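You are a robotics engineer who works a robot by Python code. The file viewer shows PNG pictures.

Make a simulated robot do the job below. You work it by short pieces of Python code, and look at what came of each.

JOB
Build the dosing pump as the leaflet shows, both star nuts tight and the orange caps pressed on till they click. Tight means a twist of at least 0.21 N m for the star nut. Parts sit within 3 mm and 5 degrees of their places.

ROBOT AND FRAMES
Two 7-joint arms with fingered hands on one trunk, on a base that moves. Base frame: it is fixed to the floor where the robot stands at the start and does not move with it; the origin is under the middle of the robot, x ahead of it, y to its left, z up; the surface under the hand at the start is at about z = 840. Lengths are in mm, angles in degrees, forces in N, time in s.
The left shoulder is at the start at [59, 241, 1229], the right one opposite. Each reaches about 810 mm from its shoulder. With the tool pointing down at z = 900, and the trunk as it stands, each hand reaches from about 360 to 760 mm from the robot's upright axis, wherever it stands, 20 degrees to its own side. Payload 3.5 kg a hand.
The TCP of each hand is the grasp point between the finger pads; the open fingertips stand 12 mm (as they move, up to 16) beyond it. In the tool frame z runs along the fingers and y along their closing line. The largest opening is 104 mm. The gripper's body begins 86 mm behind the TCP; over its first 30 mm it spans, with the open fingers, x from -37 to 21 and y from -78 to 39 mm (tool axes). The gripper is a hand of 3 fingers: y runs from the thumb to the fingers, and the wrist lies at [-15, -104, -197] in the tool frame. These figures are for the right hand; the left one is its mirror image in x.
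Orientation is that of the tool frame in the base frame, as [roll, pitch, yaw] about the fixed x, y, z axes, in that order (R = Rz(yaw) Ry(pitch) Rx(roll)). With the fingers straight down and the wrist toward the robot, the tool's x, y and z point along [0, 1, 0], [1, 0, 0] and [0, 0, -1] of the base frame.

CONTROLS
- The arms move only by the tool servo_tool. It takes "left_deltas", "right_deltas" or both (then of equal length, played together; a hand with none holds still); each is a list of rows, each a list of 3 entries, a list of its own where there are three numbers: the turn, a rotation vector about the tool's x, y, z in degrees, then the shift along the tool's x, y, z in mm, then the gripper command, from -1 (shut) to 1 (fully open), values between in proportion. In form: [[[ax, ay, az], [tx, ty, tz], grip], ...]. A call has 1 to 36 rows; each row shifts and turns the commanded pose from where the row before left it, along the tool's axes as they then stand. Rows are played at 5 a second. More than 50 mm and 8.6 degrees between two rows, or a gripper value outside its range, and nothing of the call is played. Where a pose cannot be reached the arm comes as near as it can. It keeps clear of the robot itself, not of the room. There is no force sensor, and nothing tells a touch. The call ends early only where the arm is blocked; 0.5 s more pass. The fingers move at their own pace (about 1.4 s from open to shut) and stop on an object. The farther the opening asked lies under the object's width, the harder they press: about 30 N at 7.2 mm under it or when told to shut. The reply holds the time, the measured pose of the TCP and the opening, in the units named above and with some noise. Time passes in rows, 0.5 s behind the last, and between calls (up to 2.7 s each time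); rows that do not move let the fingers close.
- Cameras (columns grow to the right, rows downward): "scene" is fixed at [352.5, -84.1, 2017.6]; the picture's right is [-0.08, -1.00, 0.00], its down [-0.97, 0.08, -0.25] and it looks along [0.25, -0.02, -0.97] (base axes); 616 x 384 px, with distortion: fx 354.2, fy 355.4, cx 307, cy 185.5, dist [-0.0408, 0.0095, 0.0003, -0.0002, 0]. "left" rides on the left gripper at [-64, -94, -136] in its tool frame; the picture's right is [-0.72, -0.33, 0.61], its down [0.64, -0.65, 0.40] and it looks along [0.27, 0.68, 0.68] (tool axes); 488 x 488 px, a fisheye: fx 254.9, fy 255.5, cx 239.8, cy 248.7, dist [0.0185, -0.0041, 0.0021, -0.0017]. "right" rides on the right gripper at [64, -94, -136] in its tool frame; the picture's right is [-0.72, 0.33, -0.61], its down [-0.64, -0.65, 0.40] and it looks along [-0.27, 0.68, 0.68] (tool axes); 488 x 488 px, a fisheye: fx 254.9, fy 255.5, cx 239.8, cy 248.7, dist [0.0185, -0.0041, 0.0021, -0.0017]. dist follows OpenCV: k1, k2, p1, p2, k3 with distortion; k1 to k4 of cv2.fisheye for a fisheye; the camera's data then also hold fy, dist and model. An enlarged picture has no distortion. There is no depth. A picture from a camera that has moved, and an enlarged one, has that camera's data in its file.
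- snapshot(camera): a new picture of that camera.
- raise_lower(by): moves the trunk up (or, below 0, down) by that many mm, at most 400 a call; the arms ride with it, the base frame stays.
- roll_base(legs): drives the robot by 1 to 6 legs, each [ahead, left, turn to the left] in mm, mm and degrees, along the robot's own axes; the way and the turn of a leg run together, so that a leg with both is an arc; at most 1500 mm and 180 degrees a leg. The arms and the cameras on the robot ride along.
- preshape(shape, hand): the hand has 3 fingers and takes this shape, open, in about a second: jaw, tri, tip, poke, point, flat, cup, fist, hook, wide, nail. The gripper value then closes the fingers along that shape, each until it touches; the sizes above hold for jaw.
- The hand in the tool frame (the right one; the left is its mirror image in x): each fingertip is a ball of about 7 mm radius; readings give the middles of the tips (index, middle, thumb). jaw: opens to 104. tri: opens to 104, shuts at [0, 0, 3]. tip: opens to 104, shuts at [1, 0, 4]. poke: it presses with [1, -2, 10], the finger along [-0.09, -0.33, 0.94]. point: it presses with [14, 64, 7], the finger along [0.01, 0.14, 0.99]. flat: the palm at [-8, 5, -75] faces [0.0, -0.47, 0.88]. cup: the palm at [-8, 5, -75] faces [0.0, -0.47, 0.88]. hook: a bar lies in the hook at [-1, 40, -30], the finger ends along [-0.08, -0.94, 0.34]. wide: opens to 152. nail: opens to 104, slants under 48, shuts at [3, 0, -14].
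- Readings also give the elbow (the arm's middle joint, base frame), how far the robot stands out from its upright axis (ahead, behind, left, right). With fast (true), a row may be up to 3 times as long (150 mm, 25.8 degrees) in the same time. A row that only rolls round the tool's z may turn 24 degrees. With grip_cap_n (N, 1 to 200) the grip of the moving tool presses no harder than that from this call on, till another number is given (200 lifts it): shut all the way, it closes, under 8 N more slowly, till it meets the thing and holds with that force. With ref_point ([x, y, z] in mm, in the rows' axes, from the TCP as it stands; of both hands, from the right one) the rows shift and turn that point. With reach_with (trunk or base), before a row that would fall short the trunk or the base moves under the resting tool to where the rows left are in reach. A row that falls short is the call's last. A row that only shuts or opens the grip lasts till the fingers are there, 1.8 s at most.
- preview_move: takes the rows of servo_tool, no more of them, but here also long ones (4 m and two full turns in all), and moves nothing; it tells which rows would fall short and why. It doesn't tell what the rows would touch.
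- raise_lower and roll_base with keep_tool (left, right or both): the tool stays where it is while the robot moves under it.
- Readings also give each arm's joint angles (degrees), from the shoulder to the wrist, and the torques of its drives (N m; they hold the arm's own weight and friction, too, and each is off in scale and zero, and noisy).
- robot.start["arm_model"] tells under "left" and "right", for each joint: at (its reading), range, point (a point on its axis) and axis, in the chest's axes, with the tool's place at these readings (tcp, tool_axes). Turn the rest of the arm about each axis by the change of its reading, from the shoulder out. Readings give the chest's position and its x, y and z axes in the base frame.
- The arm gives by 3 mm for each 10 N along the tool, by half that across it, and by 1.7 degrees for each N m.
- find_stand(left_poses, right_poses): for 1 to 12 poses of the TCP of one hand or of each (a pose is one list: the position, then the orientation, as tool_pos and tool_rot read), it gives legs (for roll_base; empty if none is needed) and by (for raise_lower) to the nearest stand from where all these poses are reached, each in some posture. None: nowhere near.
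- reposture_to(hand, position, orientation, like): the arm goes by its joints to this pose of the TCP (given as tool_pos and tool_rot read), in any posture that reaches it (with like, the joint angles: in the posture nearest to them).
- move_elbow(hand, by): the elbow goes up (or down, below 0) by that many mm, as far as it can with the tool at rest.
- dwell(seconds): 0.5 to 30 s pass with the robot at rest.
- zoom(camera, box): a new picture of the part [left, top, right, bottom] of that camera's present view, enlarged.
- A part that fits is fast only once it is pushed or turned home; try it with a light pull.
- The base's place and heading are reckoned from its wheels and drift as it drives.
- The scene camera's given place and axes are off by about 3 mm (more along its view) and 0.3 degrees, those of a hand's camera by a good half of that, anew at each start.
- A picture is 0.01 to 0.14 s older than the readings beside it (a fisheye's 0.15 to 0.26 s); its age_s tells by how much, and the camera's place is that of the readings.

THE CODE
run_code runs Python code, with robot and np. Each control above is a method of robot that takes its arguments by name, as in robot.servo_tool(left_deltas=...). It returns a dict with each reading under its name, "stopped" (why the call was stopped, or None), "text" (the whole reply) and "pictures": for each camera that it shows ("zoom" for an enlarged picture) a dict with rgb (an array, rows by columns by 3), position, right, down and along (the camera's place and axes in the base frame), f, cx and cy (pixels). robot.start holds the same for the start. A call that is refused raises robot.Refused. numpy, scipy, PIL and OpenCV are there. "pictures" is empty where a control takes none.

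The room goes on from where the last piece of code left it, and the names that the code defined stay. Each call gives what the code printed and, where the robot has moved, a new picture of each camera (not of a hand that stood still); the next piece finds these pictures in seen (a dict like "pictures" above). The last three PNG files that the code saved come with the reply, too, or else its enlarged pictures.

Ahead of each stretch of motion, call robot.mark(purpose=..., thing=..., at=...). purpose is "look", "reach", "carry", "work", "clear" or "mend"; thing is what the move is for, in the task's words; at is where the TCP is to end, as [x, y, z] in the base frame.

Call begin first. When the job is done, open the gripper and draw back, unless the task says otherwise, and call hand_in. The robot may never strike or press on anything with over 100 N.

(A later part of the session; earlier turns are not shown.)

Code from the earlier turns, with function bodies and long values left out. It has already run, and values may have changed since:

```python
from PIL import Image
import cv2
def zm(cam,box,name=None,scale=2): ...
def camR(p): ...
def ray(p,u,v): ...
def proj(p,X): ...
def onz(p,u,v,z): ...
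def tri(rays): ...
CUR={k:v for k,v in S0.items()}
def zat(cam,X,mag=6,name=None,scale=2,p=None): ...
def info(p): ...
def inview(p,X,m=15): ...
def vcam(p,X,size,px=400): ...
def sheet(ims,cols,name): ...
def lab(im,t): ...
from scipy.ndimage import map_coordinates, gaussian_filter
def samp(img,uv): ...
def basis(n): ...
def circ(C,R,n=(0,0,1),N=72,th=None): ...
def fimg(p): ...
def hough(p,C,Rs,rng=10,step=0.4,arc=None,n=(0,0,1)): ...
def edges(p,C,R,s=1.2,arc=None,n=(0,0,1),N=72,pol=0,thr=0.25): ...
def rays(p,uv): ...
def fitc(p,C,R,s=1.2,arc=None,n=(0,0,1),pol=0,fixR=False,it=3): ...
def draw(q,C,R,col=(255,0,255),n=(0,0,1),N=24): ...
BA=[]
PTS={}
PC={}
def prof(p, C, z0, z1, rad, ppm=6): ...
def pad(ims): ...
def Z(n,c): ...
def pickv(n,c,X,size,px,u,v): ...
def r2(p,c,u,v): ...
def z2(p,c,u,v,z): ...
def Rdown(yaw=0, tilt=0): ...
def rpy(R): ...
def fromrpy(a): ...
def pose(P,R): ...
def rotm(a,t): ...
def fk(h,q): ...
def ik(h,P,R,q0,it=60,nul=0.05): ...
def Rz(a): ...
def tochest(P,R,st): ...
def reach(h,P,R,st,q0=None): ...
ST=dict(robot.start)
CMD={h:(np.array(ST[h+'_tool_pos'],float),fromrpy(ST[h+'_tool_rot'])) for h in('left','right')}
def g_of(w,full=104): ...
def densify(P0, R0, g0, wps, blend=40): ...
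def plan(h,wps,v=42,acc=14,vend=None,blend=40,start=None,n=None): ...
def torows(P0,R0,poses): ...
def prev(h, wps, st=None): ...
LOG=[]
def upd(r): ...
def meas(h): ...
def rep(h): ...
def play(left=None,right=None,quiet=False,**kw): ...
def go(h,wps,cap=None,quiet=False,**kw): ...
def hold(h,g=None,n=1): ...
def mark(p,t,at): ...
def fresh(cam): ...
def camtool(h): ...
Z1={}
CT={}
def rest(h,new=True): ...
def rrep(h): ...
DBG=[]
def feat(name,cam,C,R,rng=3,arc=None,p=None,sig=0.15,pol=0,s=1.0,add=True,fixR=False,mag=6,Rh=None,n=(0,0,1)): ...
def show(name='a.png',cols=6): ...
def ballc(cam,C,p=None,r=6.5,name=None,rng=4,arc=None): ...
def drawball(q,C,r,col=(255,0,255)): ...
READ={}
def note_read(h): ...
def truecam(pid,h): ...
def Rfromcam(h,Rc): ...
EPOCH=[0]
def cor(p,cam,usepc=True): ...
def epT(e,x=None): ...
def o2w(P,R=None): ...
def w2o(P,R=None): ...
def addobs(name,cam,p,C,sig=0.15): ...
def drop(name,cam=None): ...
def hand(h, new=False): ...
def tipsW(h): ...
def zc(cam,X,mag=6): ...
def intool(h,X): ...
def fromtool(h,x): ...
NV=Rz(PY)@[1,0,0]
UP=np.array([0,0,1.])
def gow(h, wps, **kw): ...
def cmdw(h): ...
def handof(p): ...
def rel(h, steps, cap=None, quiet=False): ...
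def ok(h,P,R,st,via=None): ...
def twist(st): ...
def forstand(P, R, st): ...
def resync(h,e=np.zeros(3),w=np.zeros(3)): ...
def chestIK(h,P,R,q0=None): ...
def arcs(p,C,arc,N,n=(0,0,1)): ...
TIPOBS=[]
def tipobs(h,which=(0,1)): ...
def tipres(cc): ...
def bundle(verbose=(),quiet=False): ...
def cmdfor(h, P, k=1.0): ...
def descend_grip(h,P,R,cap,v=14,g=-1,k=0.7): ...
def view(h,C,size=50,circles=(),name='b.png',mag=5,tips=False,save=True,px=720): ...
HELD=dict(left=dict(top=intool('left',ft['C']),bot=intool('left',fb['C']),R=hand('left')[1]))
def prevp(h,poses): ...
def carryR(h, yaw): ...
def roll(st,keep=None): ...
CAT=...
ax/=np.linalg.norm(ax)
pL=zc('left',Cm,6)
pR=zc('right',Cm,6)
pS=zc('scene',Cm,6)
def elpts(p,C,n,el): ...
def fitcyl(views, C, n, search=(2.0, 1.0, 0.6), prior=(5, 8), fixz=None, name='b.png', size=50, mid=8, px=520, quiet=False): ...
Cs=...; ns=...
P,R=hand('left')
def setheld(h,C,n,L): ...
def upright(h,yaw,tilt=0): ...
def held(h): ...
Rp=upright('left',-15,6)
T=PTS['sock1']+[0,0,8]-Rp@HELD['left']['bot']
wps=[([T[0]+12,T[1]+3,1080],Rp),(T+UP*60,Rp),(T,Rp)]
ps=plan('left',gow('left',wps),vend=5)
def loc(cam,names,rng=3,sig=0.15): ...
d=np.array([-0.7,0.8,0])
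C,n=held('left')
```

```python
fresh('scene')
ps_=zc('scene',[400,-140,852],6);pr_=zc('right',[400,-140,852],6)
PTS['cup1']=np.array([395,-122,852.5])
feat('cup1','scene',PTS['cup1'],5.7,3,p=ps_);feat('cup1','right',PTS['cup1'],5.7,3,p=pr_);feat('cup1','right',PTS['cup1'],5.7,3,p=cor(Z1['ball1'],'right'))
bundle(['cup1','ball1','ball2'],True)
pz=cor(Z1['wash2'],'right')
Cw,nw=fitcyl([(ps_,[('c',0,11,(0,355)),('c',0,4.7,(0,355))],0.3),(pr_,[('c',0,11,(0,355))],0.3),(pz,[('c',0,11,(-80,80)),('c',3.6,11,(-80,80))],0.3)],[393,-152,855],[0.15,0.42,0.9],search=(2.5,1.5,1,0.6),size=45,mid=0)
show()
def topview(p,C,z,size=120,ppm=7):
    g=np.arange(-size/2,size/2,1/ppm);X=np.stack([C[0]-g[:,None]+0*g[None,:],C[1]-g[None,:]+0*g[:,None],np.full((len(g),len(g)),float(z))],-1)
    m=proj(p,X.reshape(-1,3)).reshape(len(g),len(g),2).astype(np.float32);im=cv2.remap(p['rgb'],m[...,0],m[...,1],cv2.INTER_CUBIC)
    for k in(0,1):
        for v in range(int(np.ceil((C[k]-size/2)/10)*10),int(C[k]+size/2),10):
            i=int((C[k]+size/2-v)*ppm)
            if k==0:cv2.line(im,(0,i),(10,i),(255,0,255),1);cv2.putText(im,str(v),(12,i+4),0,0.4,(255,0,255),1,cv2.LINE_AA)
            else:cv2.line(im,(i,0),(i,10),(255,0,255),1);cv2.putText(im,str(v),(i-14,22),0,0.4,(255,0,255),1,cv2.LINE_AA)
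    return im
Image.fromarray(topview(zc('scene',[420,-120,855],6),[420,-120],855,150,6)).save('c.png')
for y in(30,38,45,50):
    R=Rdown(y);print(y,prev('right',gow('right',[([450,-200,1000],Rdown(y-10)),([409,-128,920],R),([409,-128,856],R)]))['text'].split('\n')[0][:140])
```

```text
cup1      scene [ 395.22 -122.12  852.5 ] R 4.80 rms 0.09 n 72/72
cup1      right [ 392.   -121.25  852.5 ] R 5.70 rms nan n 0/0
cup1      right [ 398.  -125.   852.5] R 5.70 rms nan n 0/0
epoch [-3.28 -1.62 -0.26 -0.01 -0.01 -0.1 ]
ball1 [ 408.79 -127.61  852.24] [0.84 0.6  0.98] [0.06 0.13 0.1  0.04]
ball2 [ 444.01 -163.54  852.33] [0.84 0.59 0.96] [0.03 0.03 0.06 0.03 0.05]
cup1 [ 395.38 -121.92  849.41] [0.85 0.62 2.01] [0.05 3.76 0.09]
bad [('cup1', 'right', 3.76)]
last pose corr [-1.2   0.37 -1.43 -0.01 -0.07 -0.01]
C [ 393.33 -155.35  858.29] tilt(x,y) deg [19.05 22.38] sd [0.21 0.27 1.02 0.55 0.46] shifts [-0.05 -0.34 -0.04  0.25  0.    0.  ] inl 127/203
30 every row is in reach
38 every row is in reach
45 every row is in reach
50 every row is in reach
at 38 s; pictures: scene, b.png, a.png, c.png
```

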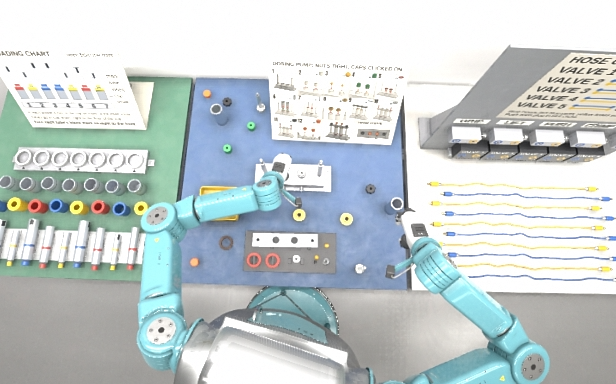

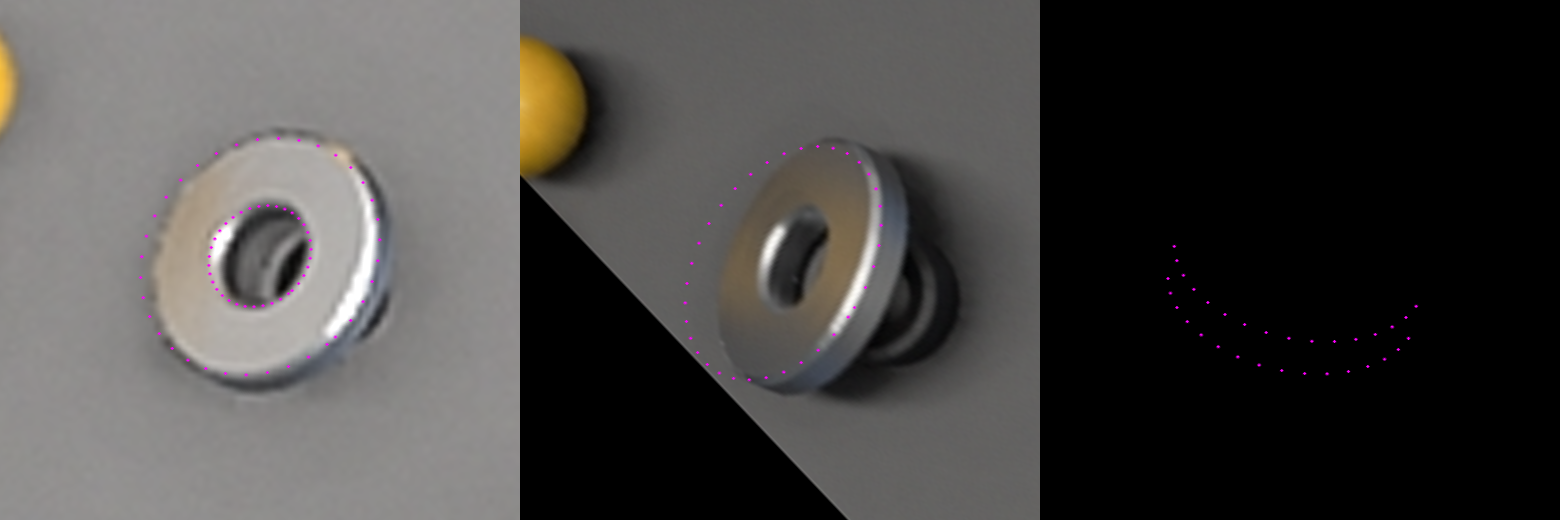

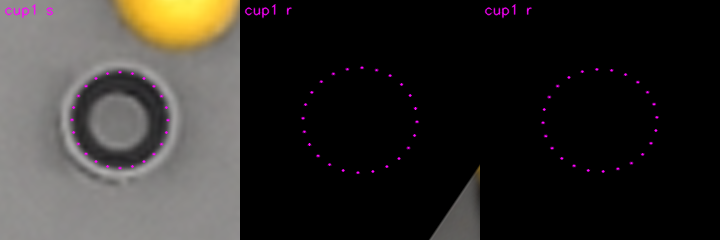

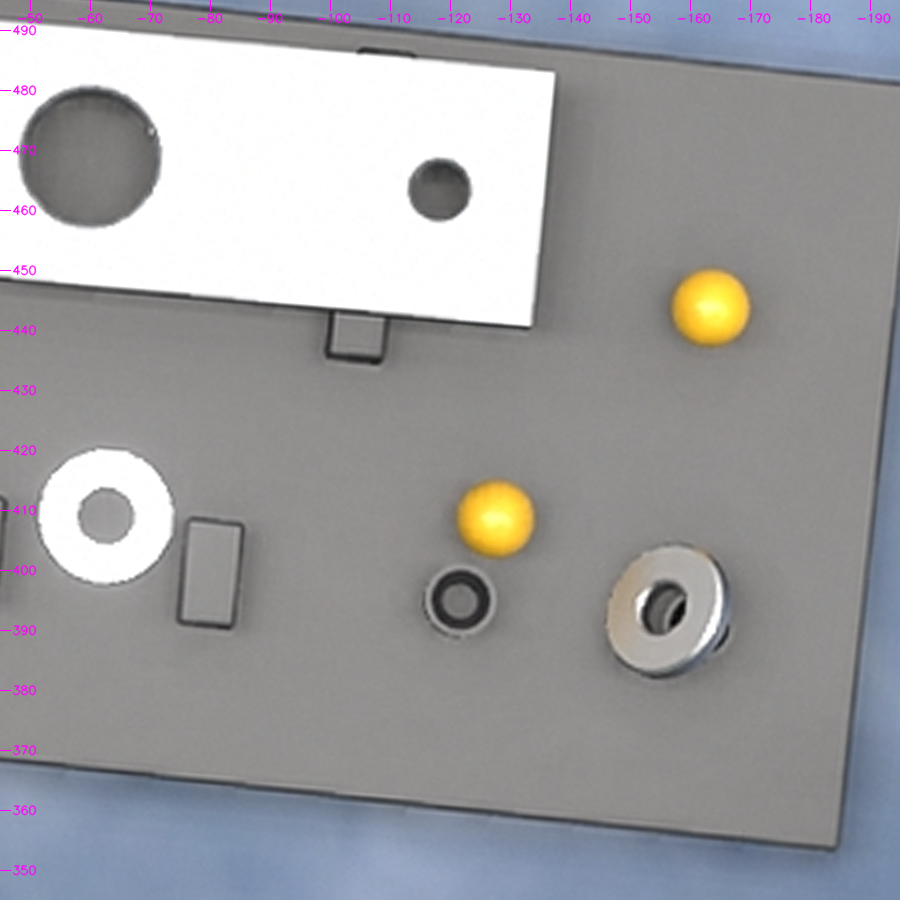

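```python
BA[:]=[b for b in BA if b['name']!='cup1'];bundle([],True)
def both(wl,wr,pre_l=(),pre_r=(),cap=None,**kw):
    def mk(h,w,pre,n=None):
        st=pre[-1] if len(pre) else None
        return list(pre)+plan(h,gow(h,w),start=st,n=(n-len(pre)) if n else None,**kw)
    a,b=mk('left',wl,pre_l),mk('right',wr,pre_r);n=max(len(a),len(b))
    return mk('left',wl,pre_l,n),mk('right',wr,pre_r,n)
def prev2(a,b):
    k=max(1,int(np.ceil(len(a)/34)));a=a[::k]+[a[-1]];b=b[::k]+[b[-1]]
    return robot.preview_move(left_deltas=torows(*CMD['left'],a),right_deltas=torows(*CMD['right'],b))['text'].split('fingertips')[0][:400]
P0,R0=cmdw('left');Rc=Rdown(-10)
Rb=Rdown(0);Gb=PTS['ball2']+[0,0,1.7]-Rb@[-2.5,0.6,3.9]
a,b=both([(P0+[0,0,60],R0,g_of(30)),(P0+[5,5,150],R0,g_of(34)),([775,110,1085],Rc,g_of(46)),([795,145,1000],Rc,g_of(46))],
         [(Gb+[0,-25,130],Rb,g_of(24)),(Gb+[0,0,30],Rb,g_of(21))],pre_l=hold('left',g_of(30),2),vend=5)
print(prev2(a,b))
mark('reach','yellow ball',Gb)
play(left=a,right=b)
for c in('left','right','scene'):fresh(c)
PTS['seat1']=PTS['sock1']+[0,0,8]
loc('scene',['seat1']);loc('right',['seat1','seat2','glandA','glandB','bridgeR','ball2','ball1']);tipobs('right')
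bundle(['seat1','seat2','ball2'],True);show(cols=6)
print(hand('right')[0],cmdw('right')[0],Gb)
```

```text
epoch [-2.66 -1.93 -0.25 -0.02 -0.01 -0.1 ]
last pose corr [ 0.71  0.07  0.14 -0.03  0.03  0.06]
every row is in reach
left 
left t 42.2 pos [ 796.   147.4 1002.3] err [-1.33  0.15  2.03] rot err [-0.05 -0.21 -0.1 ] w 43.5 
  tips [[-5.9, 29.9, 3.8], [11.7, 30.2, 4.1], [0.4, -29.6, 3.2]] q [70.4, 54.2, -57.7, 89.7, 50.9, -71.7, 41.2] 
  tq [12.26, 3.91, 6.56, 0.57, -0.27, 0.4, 0.07] chest [147.2, -2.5, 1230.3] stopped None
right t 42.2 pos [ 448.4 -157.6  888.3] err [2.11 2.09 0.15] rot err [-0.12 -0.21 -0.1 ] w 22.2 
  tips [[6.5, 16.6, 4.1], [-10.8, 17.4, 3.9], [-0.1, -19.0, 4.0]] q [60.2, 31.3, -87.2, 129.0, -160.1, 86.4, -105.6] 
  tq [9.73, -0.48, 4.93, 3.05, -0.67, -0.18, 0.15] chest [147.2, -2.5, 1230.3] stopped None
seat1     scene [685.1  -41.17 911.4 ] R 10.02 rms 0.13 n 42/45
seat1     right [687.62 -39.75 911.4 ] R 10.01 rms 0.16 n 60/68
seat2     right [681.73 -99.17 911.29] R 9.97 rms 0.15 n 69/72
glandA    right [551.55 -81.18 864.59] R 7.12 rms 0.04 n 72/72
glandB    right [ 526.8  -236.16  856.52] R 20.63 rms 0.19 n 25/37
   dropped
bridgeR   right [ 463.75 -117.8   865.55] R 5.27 rms 0.12 n 72/72
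ball2     right [ 444.95 -163.4   852.61] R 6.56 rms 0.14 n 51/57
ball1     right [ 409.69 -127.47  852.4 ] R 6.47 rms 0.04 n 72/72
ball      right [ 463.45 -153.25  885.2 ] R 7.06 rms 0.18 n 30/39
ball      right [ 463.39 -169.97  884.49] R 6.73 rms 0.23 n 36/39
epoch [-2.89 -2.11 -0.37 -0.01 -0.02 -0.12]
ball2 [ 443.76 -163.72  852.01] [0.79 0.54 0.91] [0.03 0.03 0.05 0.03 0.05 0.01]
seat1 [684.89 -41.05 911.08] [0.83 0.52 0.91] [0.08 0.08]
seat2 [ 678.5  -100.03  911.05] [0.81 0.5  0.88] [0.06 0.03 0.02 0.06 0.11 0.03]
last pose corr [-0.14  0.65  0.18 -0.03  0.01  0.03]
[ 444.9  -159.83  887.41] [ 443.18 -161.48  887.77] [ 443.43 -161.35  857.89]
at 42 s; pictures: scene, right, left, a.png
```

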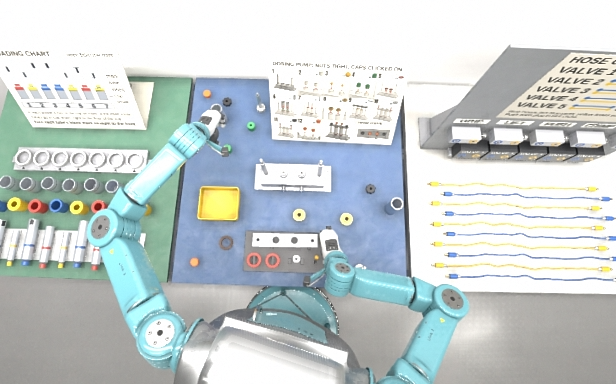

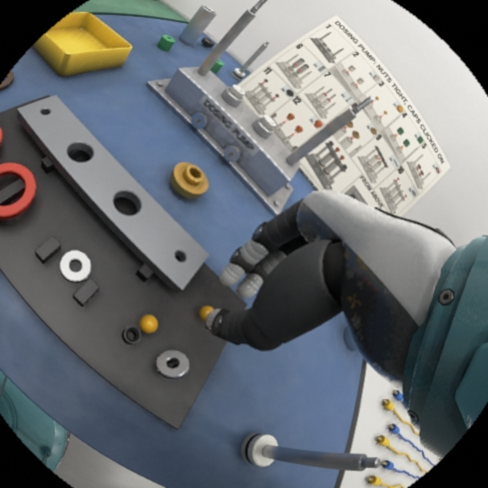

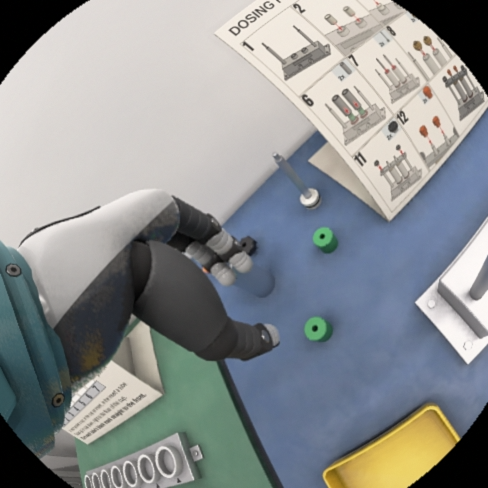

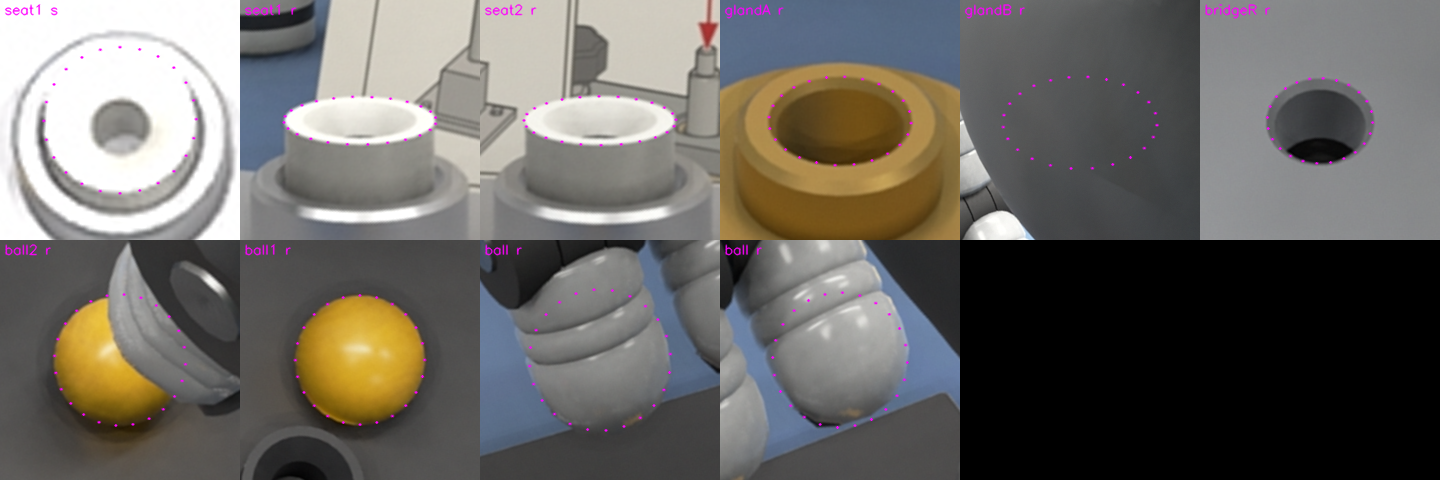

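```python
del TIPOBS[-2:];bundle([],True)
# a close view of the leaning washer for later
pw2=zc('right',[393,-155,855],6);pw2s=zc('scene',[393,-155,855],6)
Gb=PTS['ball2']+[0,0,1.3]-Rb@[-2.3,0.6,3.9];print(Gb)
descend_grip('right',Gb,Rb,5,v=12,k=0.9)
fresh('right');loc('right',['ball1','bridgeR','glandA'],2);bundle([],True);DBG.clear()
print(hand('right')[0])
view('right',PTS['ball2'],45,tips=True,mag=6);
```

```text
epoch [-2.82 -2.09 -0.35 -0.01 -0.02 -0.12]
last pose corr [-0.16  0.74  0.15 -0.03  0.01  0.03]
[ 443.45 -161.51  857.44]
right t 44.9 pos [ 445.9 -158.8  857.7] err [ 0.88  2.39 -0.45] rot err [-0.01 -0.12 -0.12] w 4.5 
  tips [[5.5, 5.2, 3.8], [-11.1, 8.4, 3.5], [0.4, -11.9, 3.2]] q [59.6, 31.5, -91.9, 125.7, -163.6, 81.9, -103.2] 
  tq [8.53, -0.55, 4.08, 2.19, -0.77, -0.18, 0.13] chest [146.9, -2.5, 1230.7] stopped None
ball1     right [ 408.61 -128.45  852.19] R 6.45 rms 0.03 n 72/72
bridgeR   right [ 462.23 -118.73  865.58] R 5.23 rms 0.09 n 65/71
glandA    right [549.63 -82.63 864.49] R 7.08 rms 0.05 n 67/67
epoch [-2.8  -1.98 -0.31 -0.01 -0.02 -0.12]
last pose corr [-0.15 -0.38 -0.21  0.01 -0.    0.  ]
[ 442.98 -160.03  857.55]
at 45 s; pictures: scene, right, b.png
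```

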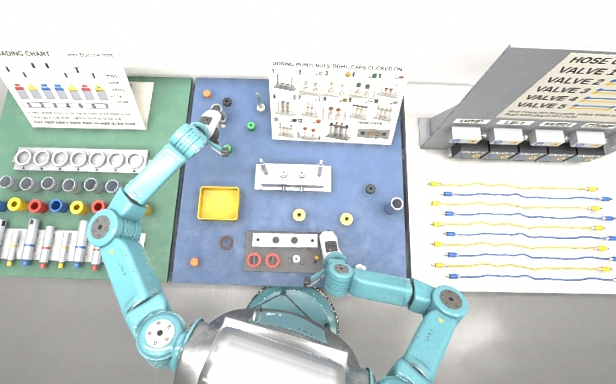

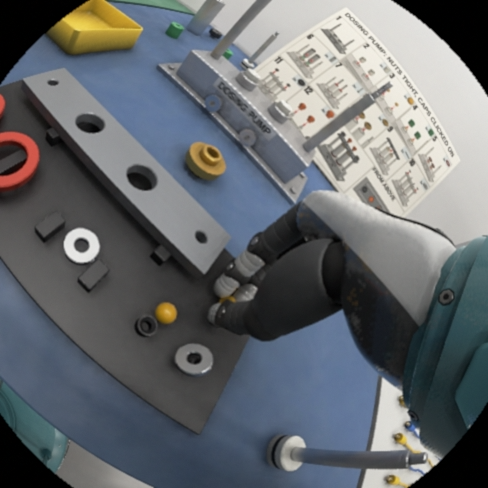

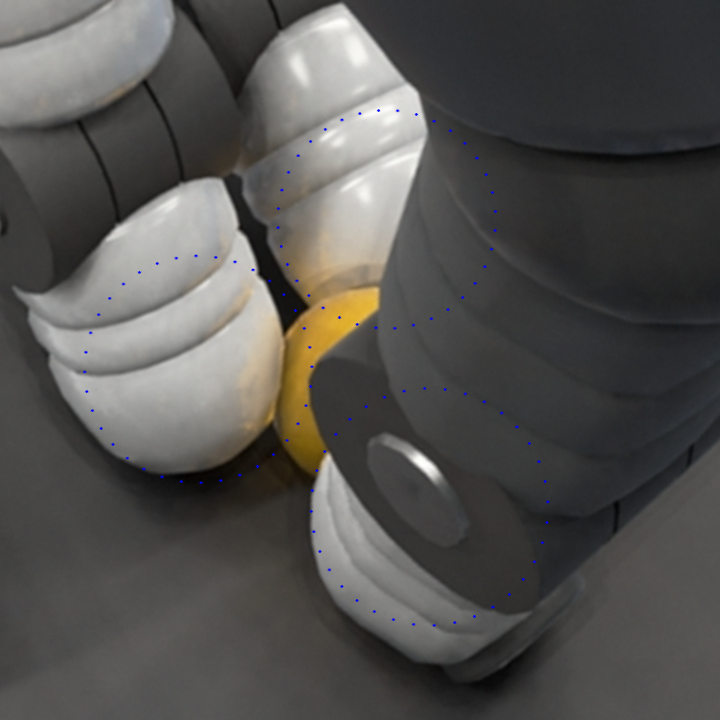

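```python
pb0=zc('right',PTS['ball2'],6);f=ballc('right',PTS['ball2'],pb0,r=6.4,rng=2,arc=(-190,-60))
o,d=pb0['position'],f['C']-pb0['position'];Cb=o+d*(PTS['ball2'][2]-o[2])/d[2];xb=intool('right',Cb);print(Cb,xb)
mark('carry','yellow ball',PTS['seat2']+[0,0,10])
rel('right',[[0,0,3],[0,0,10],[0,0,19],[0,0,29],[0,0,36]])
fresh('right');p=view('right',fromtool('right',xb),45,mag=6)
f=ballc('right',fromtool('right',xb),p,r=6.4,rng=2,arc=(-190,-60));print(intool('right',f['C']));show()
```

```text
ball      right [ 442.3  -163.64  851.01] R 6.51 rms 0.16 n 18/24
[ 441.46 -163.04  852.28] [-3.   -1.53  5.27]
right t 46.3 pos [ 445.6 -160.6  891.7] err [ 0.57  0.6  -2.45] rot err [-0.11 -0.22 -0.22] w 2.5 
  tips [[6.5, 7.8, 3.9], [-11.1, 8.4, 3.5], [0.4, -11.9, 3.2]] q [63.0, 31.8, -89.1, 130.1, -158.7, 86.3, -103.5] 
  tq [10.14, -0.96, 5.14, 2.52, -0.65, -0.14, 0.09] chest [147.1, -2.5, 1230.7] stopped None
ball      right [ 441.55 -165.81  886.68] R 4.79 rms 0.12 n 21/23
[-3.55 -1.05  4.69]
at 46 s; pictures: scene, right, b.png, a.png
```

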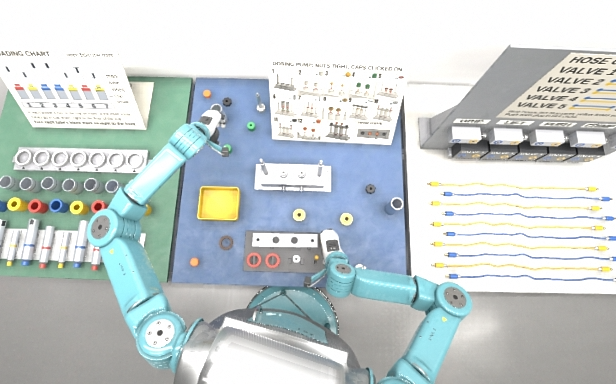

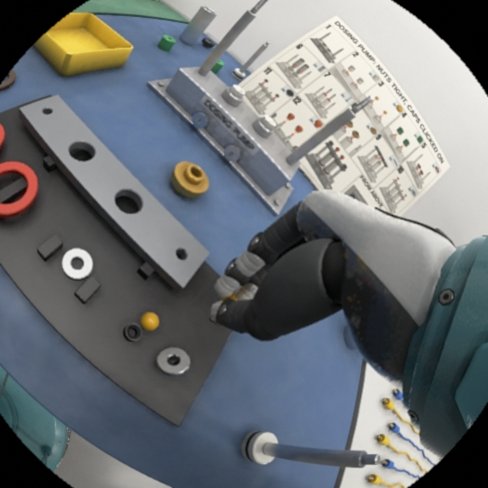

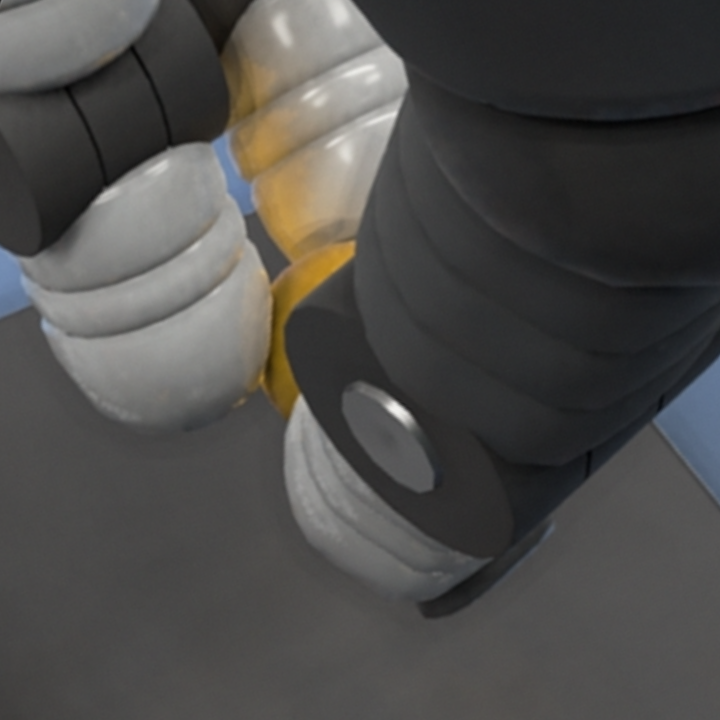

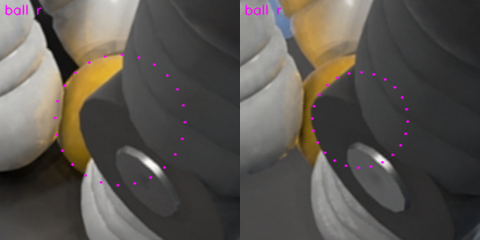

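```python
xb=np.array([-2.6,-0.4,4.9]);Rp=Rdown(-2)
T=PTS['seat2']+[0,0,15]-Rp@xb
wps=[(T-NV*130+UP*40,Rp),(T+UP*28-NV*5,Rp),(T,Rp)]
ps=plan('right',gow('right',wps),v=36,acc=10,vend=5);print(prevp('right',ps))
play(right=ps)
fresh('right');loc('right',['seat1','glandA','cageA','nutB'],3);bundle([],True)
Cb=fromtool('right',xb);print(Cb,PTS['seat2'])
p=view('right',PTS['seat2']+[0,0,8],45,[(PTS['seat2'],9.85,(255,0,0))],mag=6)
f=ballc('right',Cb,p,r=6.4,rng=0,arc=(-170,-80));show()
```

```text
every row is in reach
right t 49.5 pos [682.5 -92.9 933.4] err [0.38 2.43 1.93] rot err [ 0.07 -0.52  0.08] w 2.5 
  tips [[6.1, 6.2, 3.7], [-11.1, 8.4, 3.5], [0.4, -11.9, 3.2]] q [80.3, -2.6, -86.0, 65.4, -137.3, 64.8, -122.2] 
  tq [14.19, -1.92, 5.2, 1.27, -0.7, -0.49, 0.12] chest [145.9, -4.0, 1231.4] stopped None
seat1     right [684.65 -40.67 911.3 ] R 9.81 rms 0.02 n 72/72
glandA    right [549.31 -81.62 864.5 ] R 7.00 rms 0.11 n 72/72
cageA     right [879.21  64.79 864.34] R 3.78 rms 0.13 n 72/72
nutB      right [ 619.1  -328.48  861.44] R 4.00 rms 0.13 n 69/72
epoch [-2.63 -2.03 -0.38 -0.03 -0.02 -0.12]
last pose corr [ 0.17 -0.06  0.68 -0.    0.02 -0.02]
[679.87 -98.01 927.88] [ 678.74 -100.07  911.29]
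ball      right [679.34 -98.79 927.92] R 6.33 rms 0.07 n 14/15
at 49 s; pictures: scene, right, b.png, a.png
```

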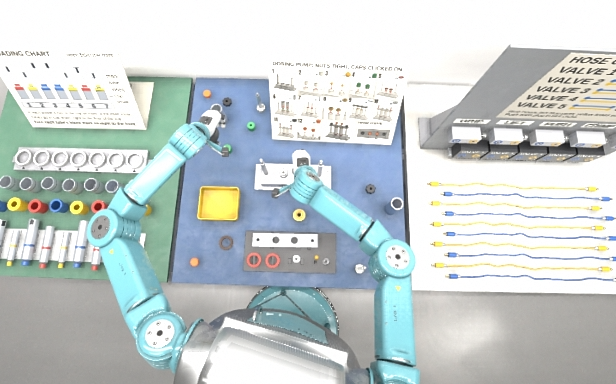

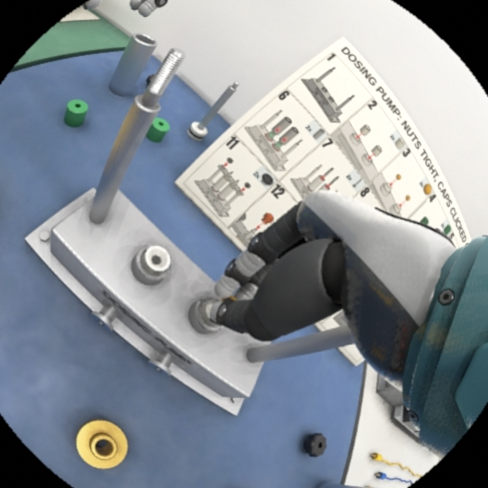

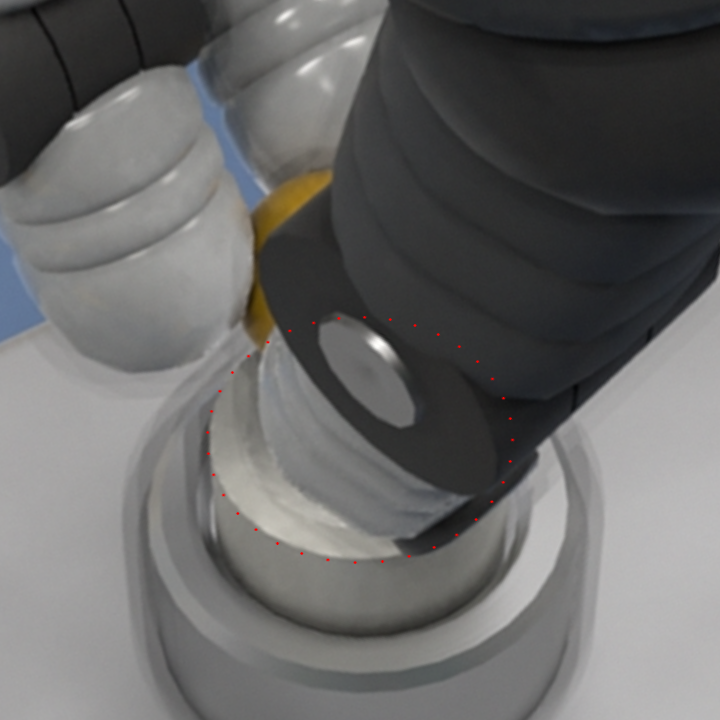

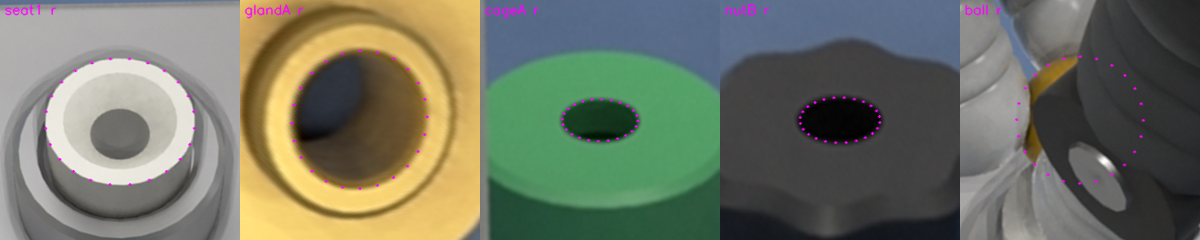

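```python
d=np.array([-0.7,-1.4,0]);g=g_of(17)
rel('right',[d*0.7+[0,0,-3],d+[0,0,-6.5],d+[0,0,-9.2],d+[0,0,-10.7],d+[0,0,-10.7]],quiet=True)
print(ST['right_tool_pos'])
mark('clear','yellow ball',cmdw('right')[0]+[0,0,35])
rel('right',[([0,0,0],g),([0,0,0],g),([0,0,5],g),([0,0,17],g),([0,0,29],g),([0,0,35],g)])
fresh('right');p=view('right',PTS['seat2']+[0,0,2],40,[(PTS['seat2'],9.85,(255,0,0))],mag=6)
```

```text
[681.5, -94.0, 921.7]
right t 52.9 pos [680.2 -95.2 957.9] err [-1.23  1.54  2.13] rot err [ 0.07 -0.52  0.08] w 15.7 
  tips [[5.7, 16.3, 4.4], [-10.7, 15.9, 4.2], [0.3, -16.3, 3.8]] q [85.0, -1.4, -88.6, 68.2, -132.7, 65.7, -120.3] 
  tq [14.44, -1.82, 5.46, 0.92, -0.49, -0.3, 0.1] chest [146.0, -4.0, 1231.5] stopped None
at 53 s; pictures: scene, right, b.png
```

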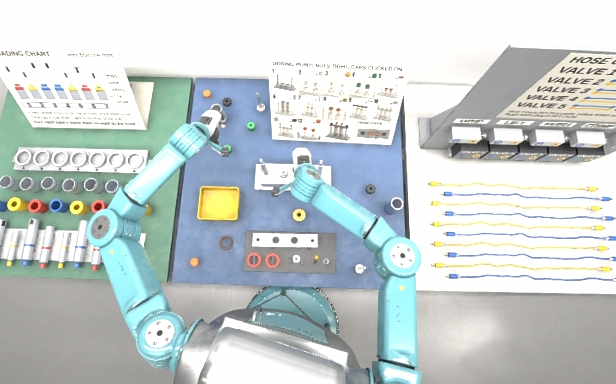

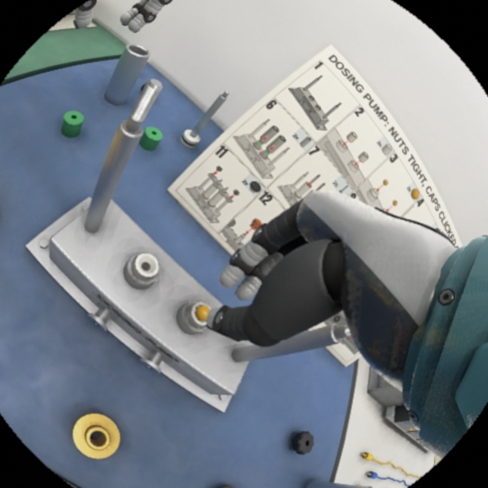

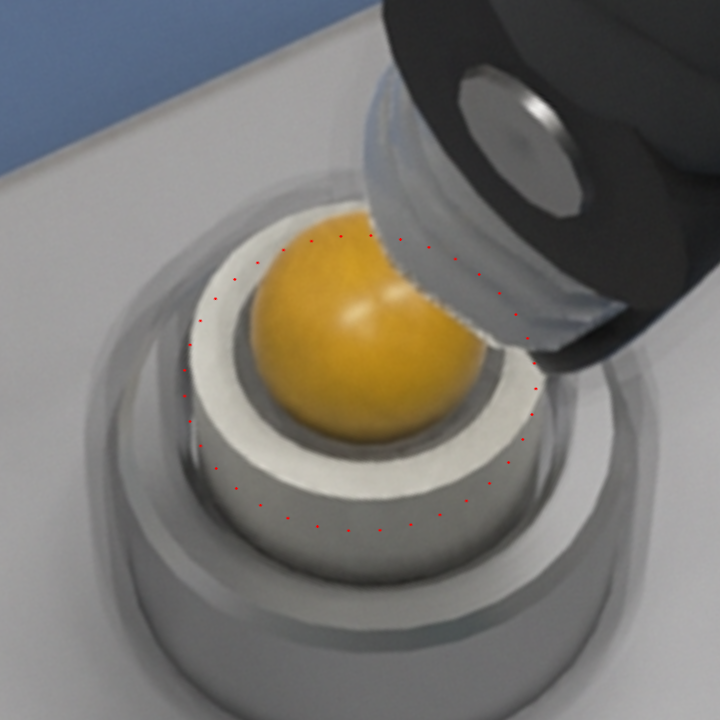

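```python
P0,R0=cmdw('right');Rb=Rdown(44);Gb=PTS['ball1']+[0,0,1.6]-Rb@[-2.3,0.0,3.9]
wps=[(P0-NV*110+UP*10,R0),(Gb+[12,0,105],Rb,g_of(19)),(Gb+[0,0,32],Rb,g_of(19))]
ps=plan('right',gow('right',wps),vend=5);print(prevp('right',ps+[(ps[-1][0]-UP*32,ps[-1][1],0)]))
```

```text
every row is in reach
at 53 s; pictures: scene
```

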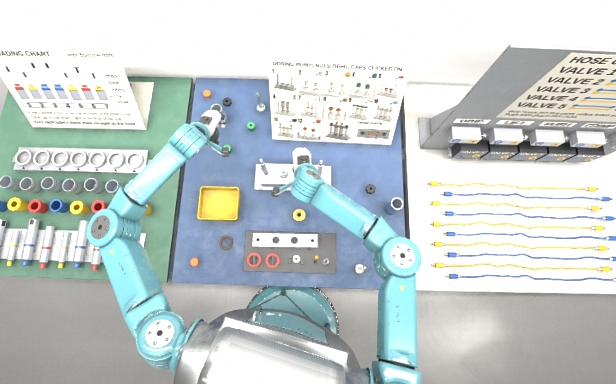

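```python
mark('reach','second yellow ball',Gb)
play(right=ps)
fresh('right');loc('right',['ball1','wash1','bridgeR','bridgeL','glandA'],3);bundle(['ball1'],True);show()
print(hand('right')[0],cmdw('right')[0],Gb)
view('right',PTS['ball1']+[0,0,10],80,tips=True,mag=4);
```

```text
right t 56.4 pos [ 411.4 -121.7  888.3] err [ 1.31  3.01 -1.82] rot err [ 0.18 -0.51 -0.02] w 16.8 
  tips [[6.4, 16.9, 4.0], [-10.3, 17.0, 3.6], [0.3, -16.3, 3.8]] q [76.3, 36.9, -102.0, 129.9, -142.5, 52.5, -137.4] 
  tq [9.96, -0.74, 5.28, 2.47, -0.5, -0.56, 0.12] chest [146.6, -3.3, 1230.7] stopped None
ball1     right [ 406.31 -127.88  850.51] R 6.35 rms 0.06 n 57/61
wash1     right [405.87 -64.87 849.57] R 10.61 rms 0.03 n 58/72
bridgeR   right [ 459.62 -114.95  865.63] R 4.55 rms 0.19 n 37/55
   dropped
bridgeL   right [479.06  54.15 865.75] R 5.13 rms 0.21 n 42/72
   dropped
glandA    right [551.25 -84.71 864.53] R 6.50 rms 0.21 n 42/68
   dropped
epoch [-2.41 -2.05 -0.18 -0.02 -0.   -0.13]
ball1 [ 408.83 -128.37  852.  ] [0.71 0.55 0.88] [0.09 0.11 0.04 0.06 0.06 0.57]
bad [('ball1', 'right', 0.57)]
last pose corr [ 1.81 -0.84 -0.45  0.02  0.03 -0.01]
[ 409.95 -123.19  889.99] [ 407.51 -126.33  889.97] [ 407.3  -126.34  857.72]
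at 56 s; pictures: scene, right, a.png, b.png
```

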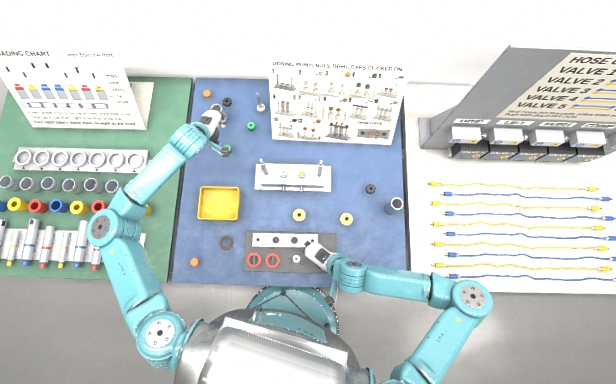

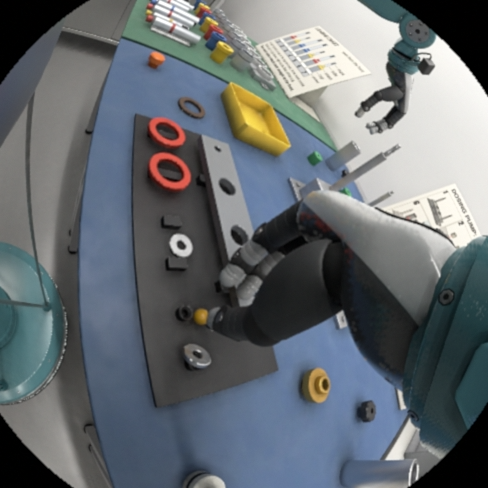

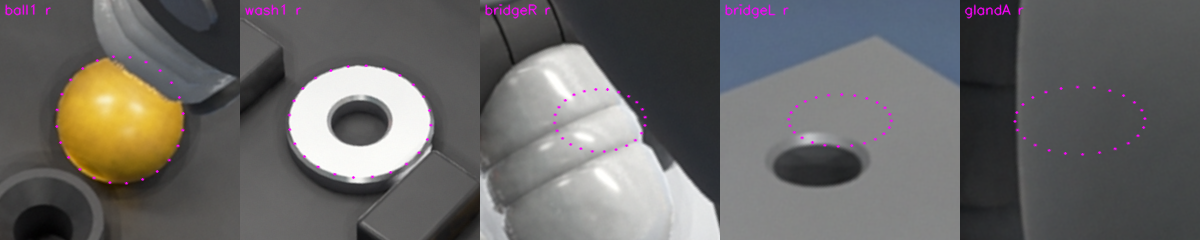

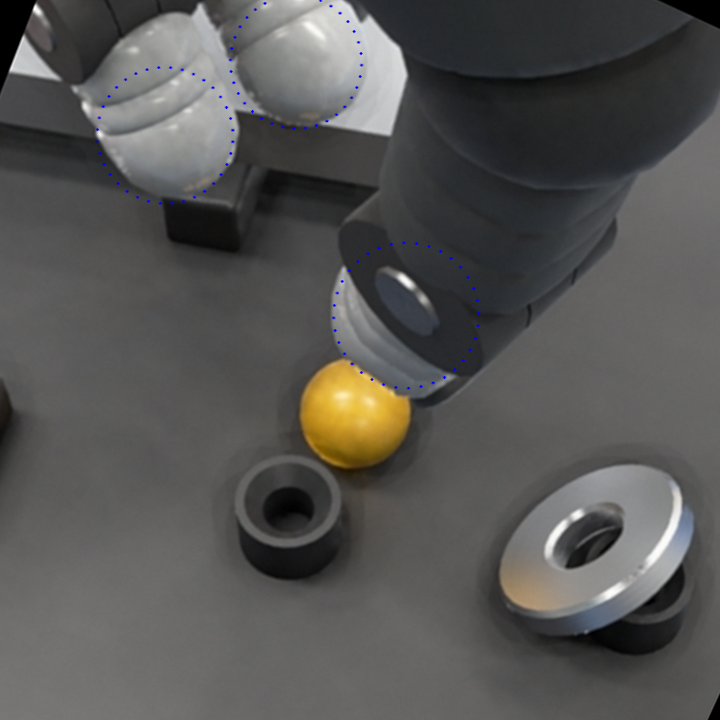

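```python
PN=np.array([1.0,1.0,1.0,.06,.06,.06])
CAT['wash1']=(10.7,None)
loc('right',['bridgeL','nutB','glandB','cageB'],7)
feat('cup1','right',[395.2,-122.1,852.6],5.6,5);feat('cup1','scene',[395.2,-122.1,852.6],5.7,0,p=ps_,s=0.5)
bundle(['ball1','cup1','wash1'],False);show()
print(hand('right')[0],cmdw('right')[0],Gb,intool('right',PTS['ball1']))
pw3=zc('right',[393,-155,855],6)
```

```text
bridgeL   right [476.63  53.08 865.48] R 5.19 rms 0.12 n 53/59
nutB      right [ 616.06 -325.45  861.53] R 3.87 rms 0.16 n 64/72
glandB    right [ 522.07 -234.87  856.44] R 19.67 rms 0.05 n 40/40
cageB     right [793.41 144.79 864.22] R 3.55 rms 0.19 n 47/72
   dropped
cup1      right [ 394.91 -122.4   852.6 ] R 5.43 rms 0.16 n 58/71
cup1      scene [ 395.22 -122.11  852.6 ] R 4.82 rms 0.10 n 72/72
scene [ 2.79  0.41  0.44 -0.05  0.27 -0.06] [1.53 1.6  1.33 0.08 0.07 0.07]
left [ 0.43 -0.27  1.73 -0.2   0.07  0.1 ] [0.52 0.5  1.12 0.08 0.07 0.07]
right [-0.19 -0.07 -0.95  0.02  0.16  0.06] [0.5  0.49 1.06 0.06 0.07 0.06]
epoch [-2.63 -2.06  0.07 -0.02  0.01 -0.13]
ball1 [ 408.76 -127.98  852.04] [0.85 0.65 1.01] [0.11 0.1  0.03 0.03 0.06 0.12]
cup1 [ 395.22 -122.19  852.25] [0.87 0.67 1.11] [0.03 0.03]
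wash1 [409.34 -62.83 849.3 ] [0.87 0.67 1.09] [0.01 0.01 0.  ]
[ 408.85 -123.56  892.64] [ 407.3  -126.35  890.23] [ 407.3  -126.34  857.72] [-2.98 -3.44 40.58]
at 56 s; pictures: a.png
```

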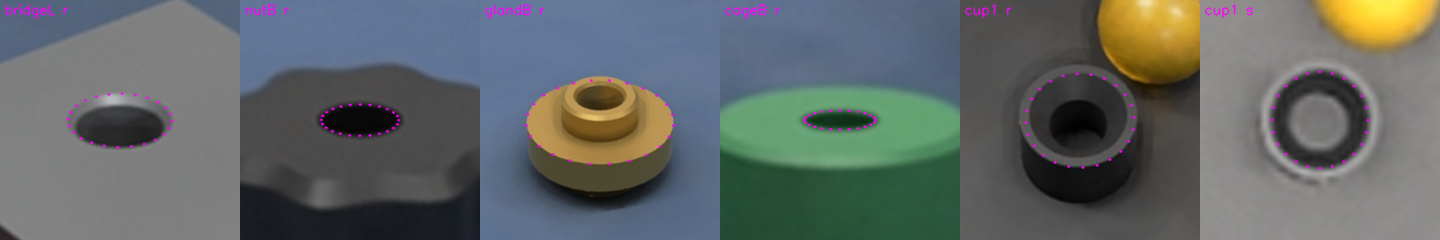

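```python
def errtable():
    for pid,(P,R) in READ.items():
        bs=[b for b in BA if b['pid']==pid]
        if pid in PC and len(bs)>=3:
            b=bs[0];dt=b['R']@PC[pid][:3];o=b['o']+dt
            c=[l[1][0] for l in LOG if l[0]==pid[0] and np.allclose(l[2][0],P)]
            print(pid[0][0],b['ep'],len(bs),P,'T-read',dt,'T-given',o-np.array(pid[1:]),'T-cmd',(P+dt-c[0]) if c else '', 'rot',b['R']@PC[pid][3:])
errtable()
```

```text
r 0 19 [ 421.5 -213.9 1164.4] T-read [-0.23  0.2  -0.81] T-given [ 1.37  0.7  -0.81] T-cmd  rot [-0.01 -0.01  0.  ]
l 0 12 [ 549.2  144.2 1235.1] T-read [-0.34  0.4  -0.07] T-given [-1.18 -0.3   1.17] T-cmd  rot [-0.01  0.   -0.  ]
r 0 8 [ 404.5 -340.3  894. ] T-read [-0.07  0.17  1.42] T-given [0.3  1.28 2.93] T-cmd  rot [ 0.07  0.03 -0.01]
r 0 4 [ 404.9 -340.1  855.9] T-read [-0.25 -0.07 -0.12] T-given [ 0.81 -0.78 -0.17] T-cmd [ 0.69 -0.27 -0.56] rot [-0.01 -0.01  0.  ]
r 0 5 [680.7 -98.3 928.9] T-read [-0.15  0.21  1.9 ] T-given [0.93 0.   1.32] T-cmd [ 0.2  -0.33  1.32] rot [-0.05 -0.   -0.01]
r 0 6 [678.9 -99.2 955.2] T-read [ 1.12 -0.58 -2.19] T-given [ 1.64  1.42 -1.9 ] T-cmd [ 1.08 -1.93 -2.48] rot [0.03 0.01 0.03]
l 1 5 [ 923.1  128.  1199.5] T-read [-0.82  0.78 -0.57] T-given [ 0.25  1.66 -0.04] T-cmd  rot [0.04 0.04 0.01]
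r 1 3 [ 365.7 -415.5 1089.8] T-read [-0.27 -0.25 -0.43] T-given [1.3  0.55 0.25] T-cmd  rot [0.   0.01 0.03]
l 1 3 [1014.1   19.2  897.6] T-read [ 0.33 -0.4   0.39] T-given [ 0.14 -0.24 -0.13] T-cmd [ 0.5   0.95 -0.03] rot [-0.03 -0.02 -0.01]
l 2 5 [ 774.3   27.8 1090.6] T-read [-0.47  0.12  0.22] T-given [-1.79  0.75  0.48] T-cmd  rot [0.01 0.01 0.09]
r 2 8 [ 448.8 -346.4 1090.1] T-read [-0.16  0.8  -0.8 ] T-given [-0.31 -1.01 -0.5 ] T-cmd  rot [-0.05 -0.01  0.05]
l 2 3 [688.3 -44.7 930.1] T-read [-0.13  0.74  0.04] T-given [-1.   -0.15  0.14] T-cmd [ 0.53 -0.24  1.47] rot [-0.    0.   -0.03]
r 2 3 [ 448.9 -344.8 1089.2] T-read [ 0.17 -0.52  0.12] T-given [ 0.86  0.38 -0.06] T-cmd  rot [ 0.03 -0.   -0.07]
r 2 6 [ 448.4 -157.6  888.3] T-read [-0.57 -0.48 -1.14] T-given [ 2.65 -0.59  1.02] T-cmd [ 1.54  1.61 -0.99] rot [ 0.01  0.02 -0.05]
r 2 3 [ 445.9 -158.8  857.7] T-read [-0.09  0.45 -0.35] T-given [ 0.19  0.57 -0.23] T-cmd [ 0.8   2.84 -0.8 ] rot [ 0.01 -0.   -0.  ]
r 2 4 [682.5 -92.9 933.4] T-read [ 0.79 -0.3  -0.92] T-given [1.13 0.38 0.5 ] T-cmd [1.17 2.13 1.01] rot [-0.03 -0.    0.  ]
r 2 6 [ 411.4 -121.7  888.3] T-read [ 0.12 -0.26  4.13] T-given [0.88 0.39 3.85] T-cmd [1.44 2.74 2.31] rot [ 0.01 -0.04  0.02]
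at 56 s; pictures: none, as the robot has not moved
```

```python
OLD=set(PC)
import inspect
upd(robot.dwell(seconds=0.5));fresh('right');print(ST['right_tool_pos'],CUR['right']['position'],CUR['right']['age_s'])
_cor=cor
def cor(p,cam,usepc=True):
    if 'pid' not in p:
        p=dict(p);p['pid']=(cam,)+tuple(np.round(np.array(p['position'],float),1))+((round(ST['time'],1),) if cam!='scene' else ());p['R0']=camR(p);p['ep']=EPOCH[0] if cam!='scene' else 0
        if cam=='scene':p['o0']=np.array(p['position'],float)
        else:
            READ.setdefault(p['pid'],meas(cam));p['o0']=0.7*(READ[p['pid']][0]+Rfromcam(cam,p['R0'])@CT[cam][0])+0.3*np.array(p['position'],float)
    return _cor(p,cam,usepc)
_play=play
def play(left=None,right=None,quiet=False,settle=2,**kw):
    ext=lambda p:(list(p)+[p[-1]]*settle) if p else None
    if left and right and len(left)!=len(right):
        n=max(len(left),len(right));left=list(left)+[left[-1]]*(n-len(left));right=list(right)+[right[-1]]*(n-len(right))
    return _play(ext(left),ext(right),quiet,**kw)
loc('right',['ball1','wash1','bridgeL','nutB','glandB'],4)
bundle(['ball1'],True);show()
print(hand('right')[0],cmdw('right')[0],Gb,intool('right',PTS['ball1']))
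pw3=zc('right',[393,-155,855],6)
```

```text
[411.4, -121.5, 888.7] [ 297.6 -142.  1024. ] 0.239
ball1     right [ 408.4  -127.87  851.81] R 6.48 rms 0.08 n 53/59
wash1     right [409.02 -62.84 849.3 ] R 10.93 rms 0.03 n 67/70
bridgeL   right [478.41  56.84 865.07] R 5.24 rms 0.10 n 51/60
nutB      right [ 619.23 -328.74  861.66] R 4.02 rms 0.15 n 59/72
glandB    right [ 523.79 -236.63  856.47] R 19.96 rms 0.06 n 40/40
epoch [-2.59 -2.07  0.08 -0.02  0.01 -0.12]
ball1 [ 408.73 -128.01  852.02] [0.81 0.64 0.98] [0.11 0.04 0.04 0.06 0.1  0.05]
last pose corr [ 0.31  0.02  0.08  0.01 -0.01 -0.  ]
[ 408.72 -123.41  889.02] [ 407.34 -126.37  890.25] [ 407.3  -126.34  857.72] [-3.21 -3.46 36.99]
at 57 s; pictures: scene, a.png
```

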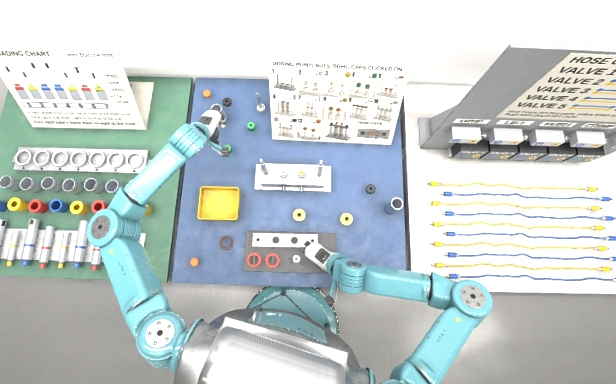

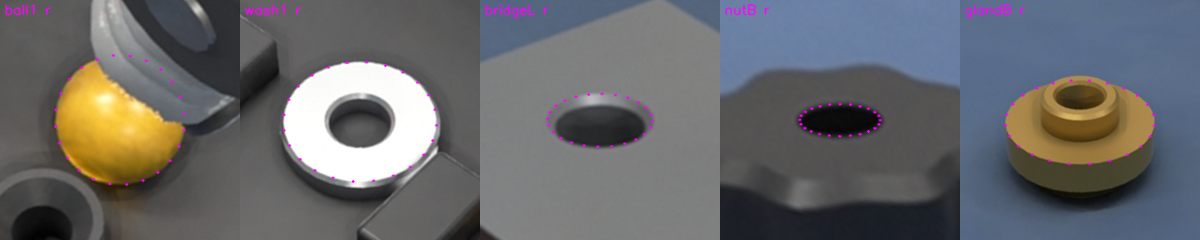

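```python
CMD['right']=(CMD['right'][0]+[1.1,2.4,-0.6],CMD['right'][1])
Gb=PTS['ball1']+[0,0,2.0]-Rb@[-2.3,-0.3,3.9];print(Gb)
descend_grip('right',Gb,Rb,5,v=12,k=0.8)
fresh('right');print(hand('right')[0])
view('right',PTS['ball1'],70,tips=True,mag=5);
```

```text
[ 407.35 -126.15  857.92]
right t 59.5 pos [ 410.7 -123.8  858.6] err [0.82 1.12 0.3 ] rot err [ 0.19 -0.49 -0.02] w 6.5 
  tips [[6.0, 9.0, 3.9], [-11.1, 9.9, 4.4], [0.1, -11.3, 3.0]] q [72.3, 36.8, -103.6, 126.3, -146.9, 49.5, -138.2] 
  tq [9.97, -0.34, 5.05, 2.91, -0.32, -0.67, 0.18] chest [146.6, -3.4, 1230.7] stopped None
[ 407.86 -125.74  858.59]
at 60 s; pictures: scene, right, b.png
```

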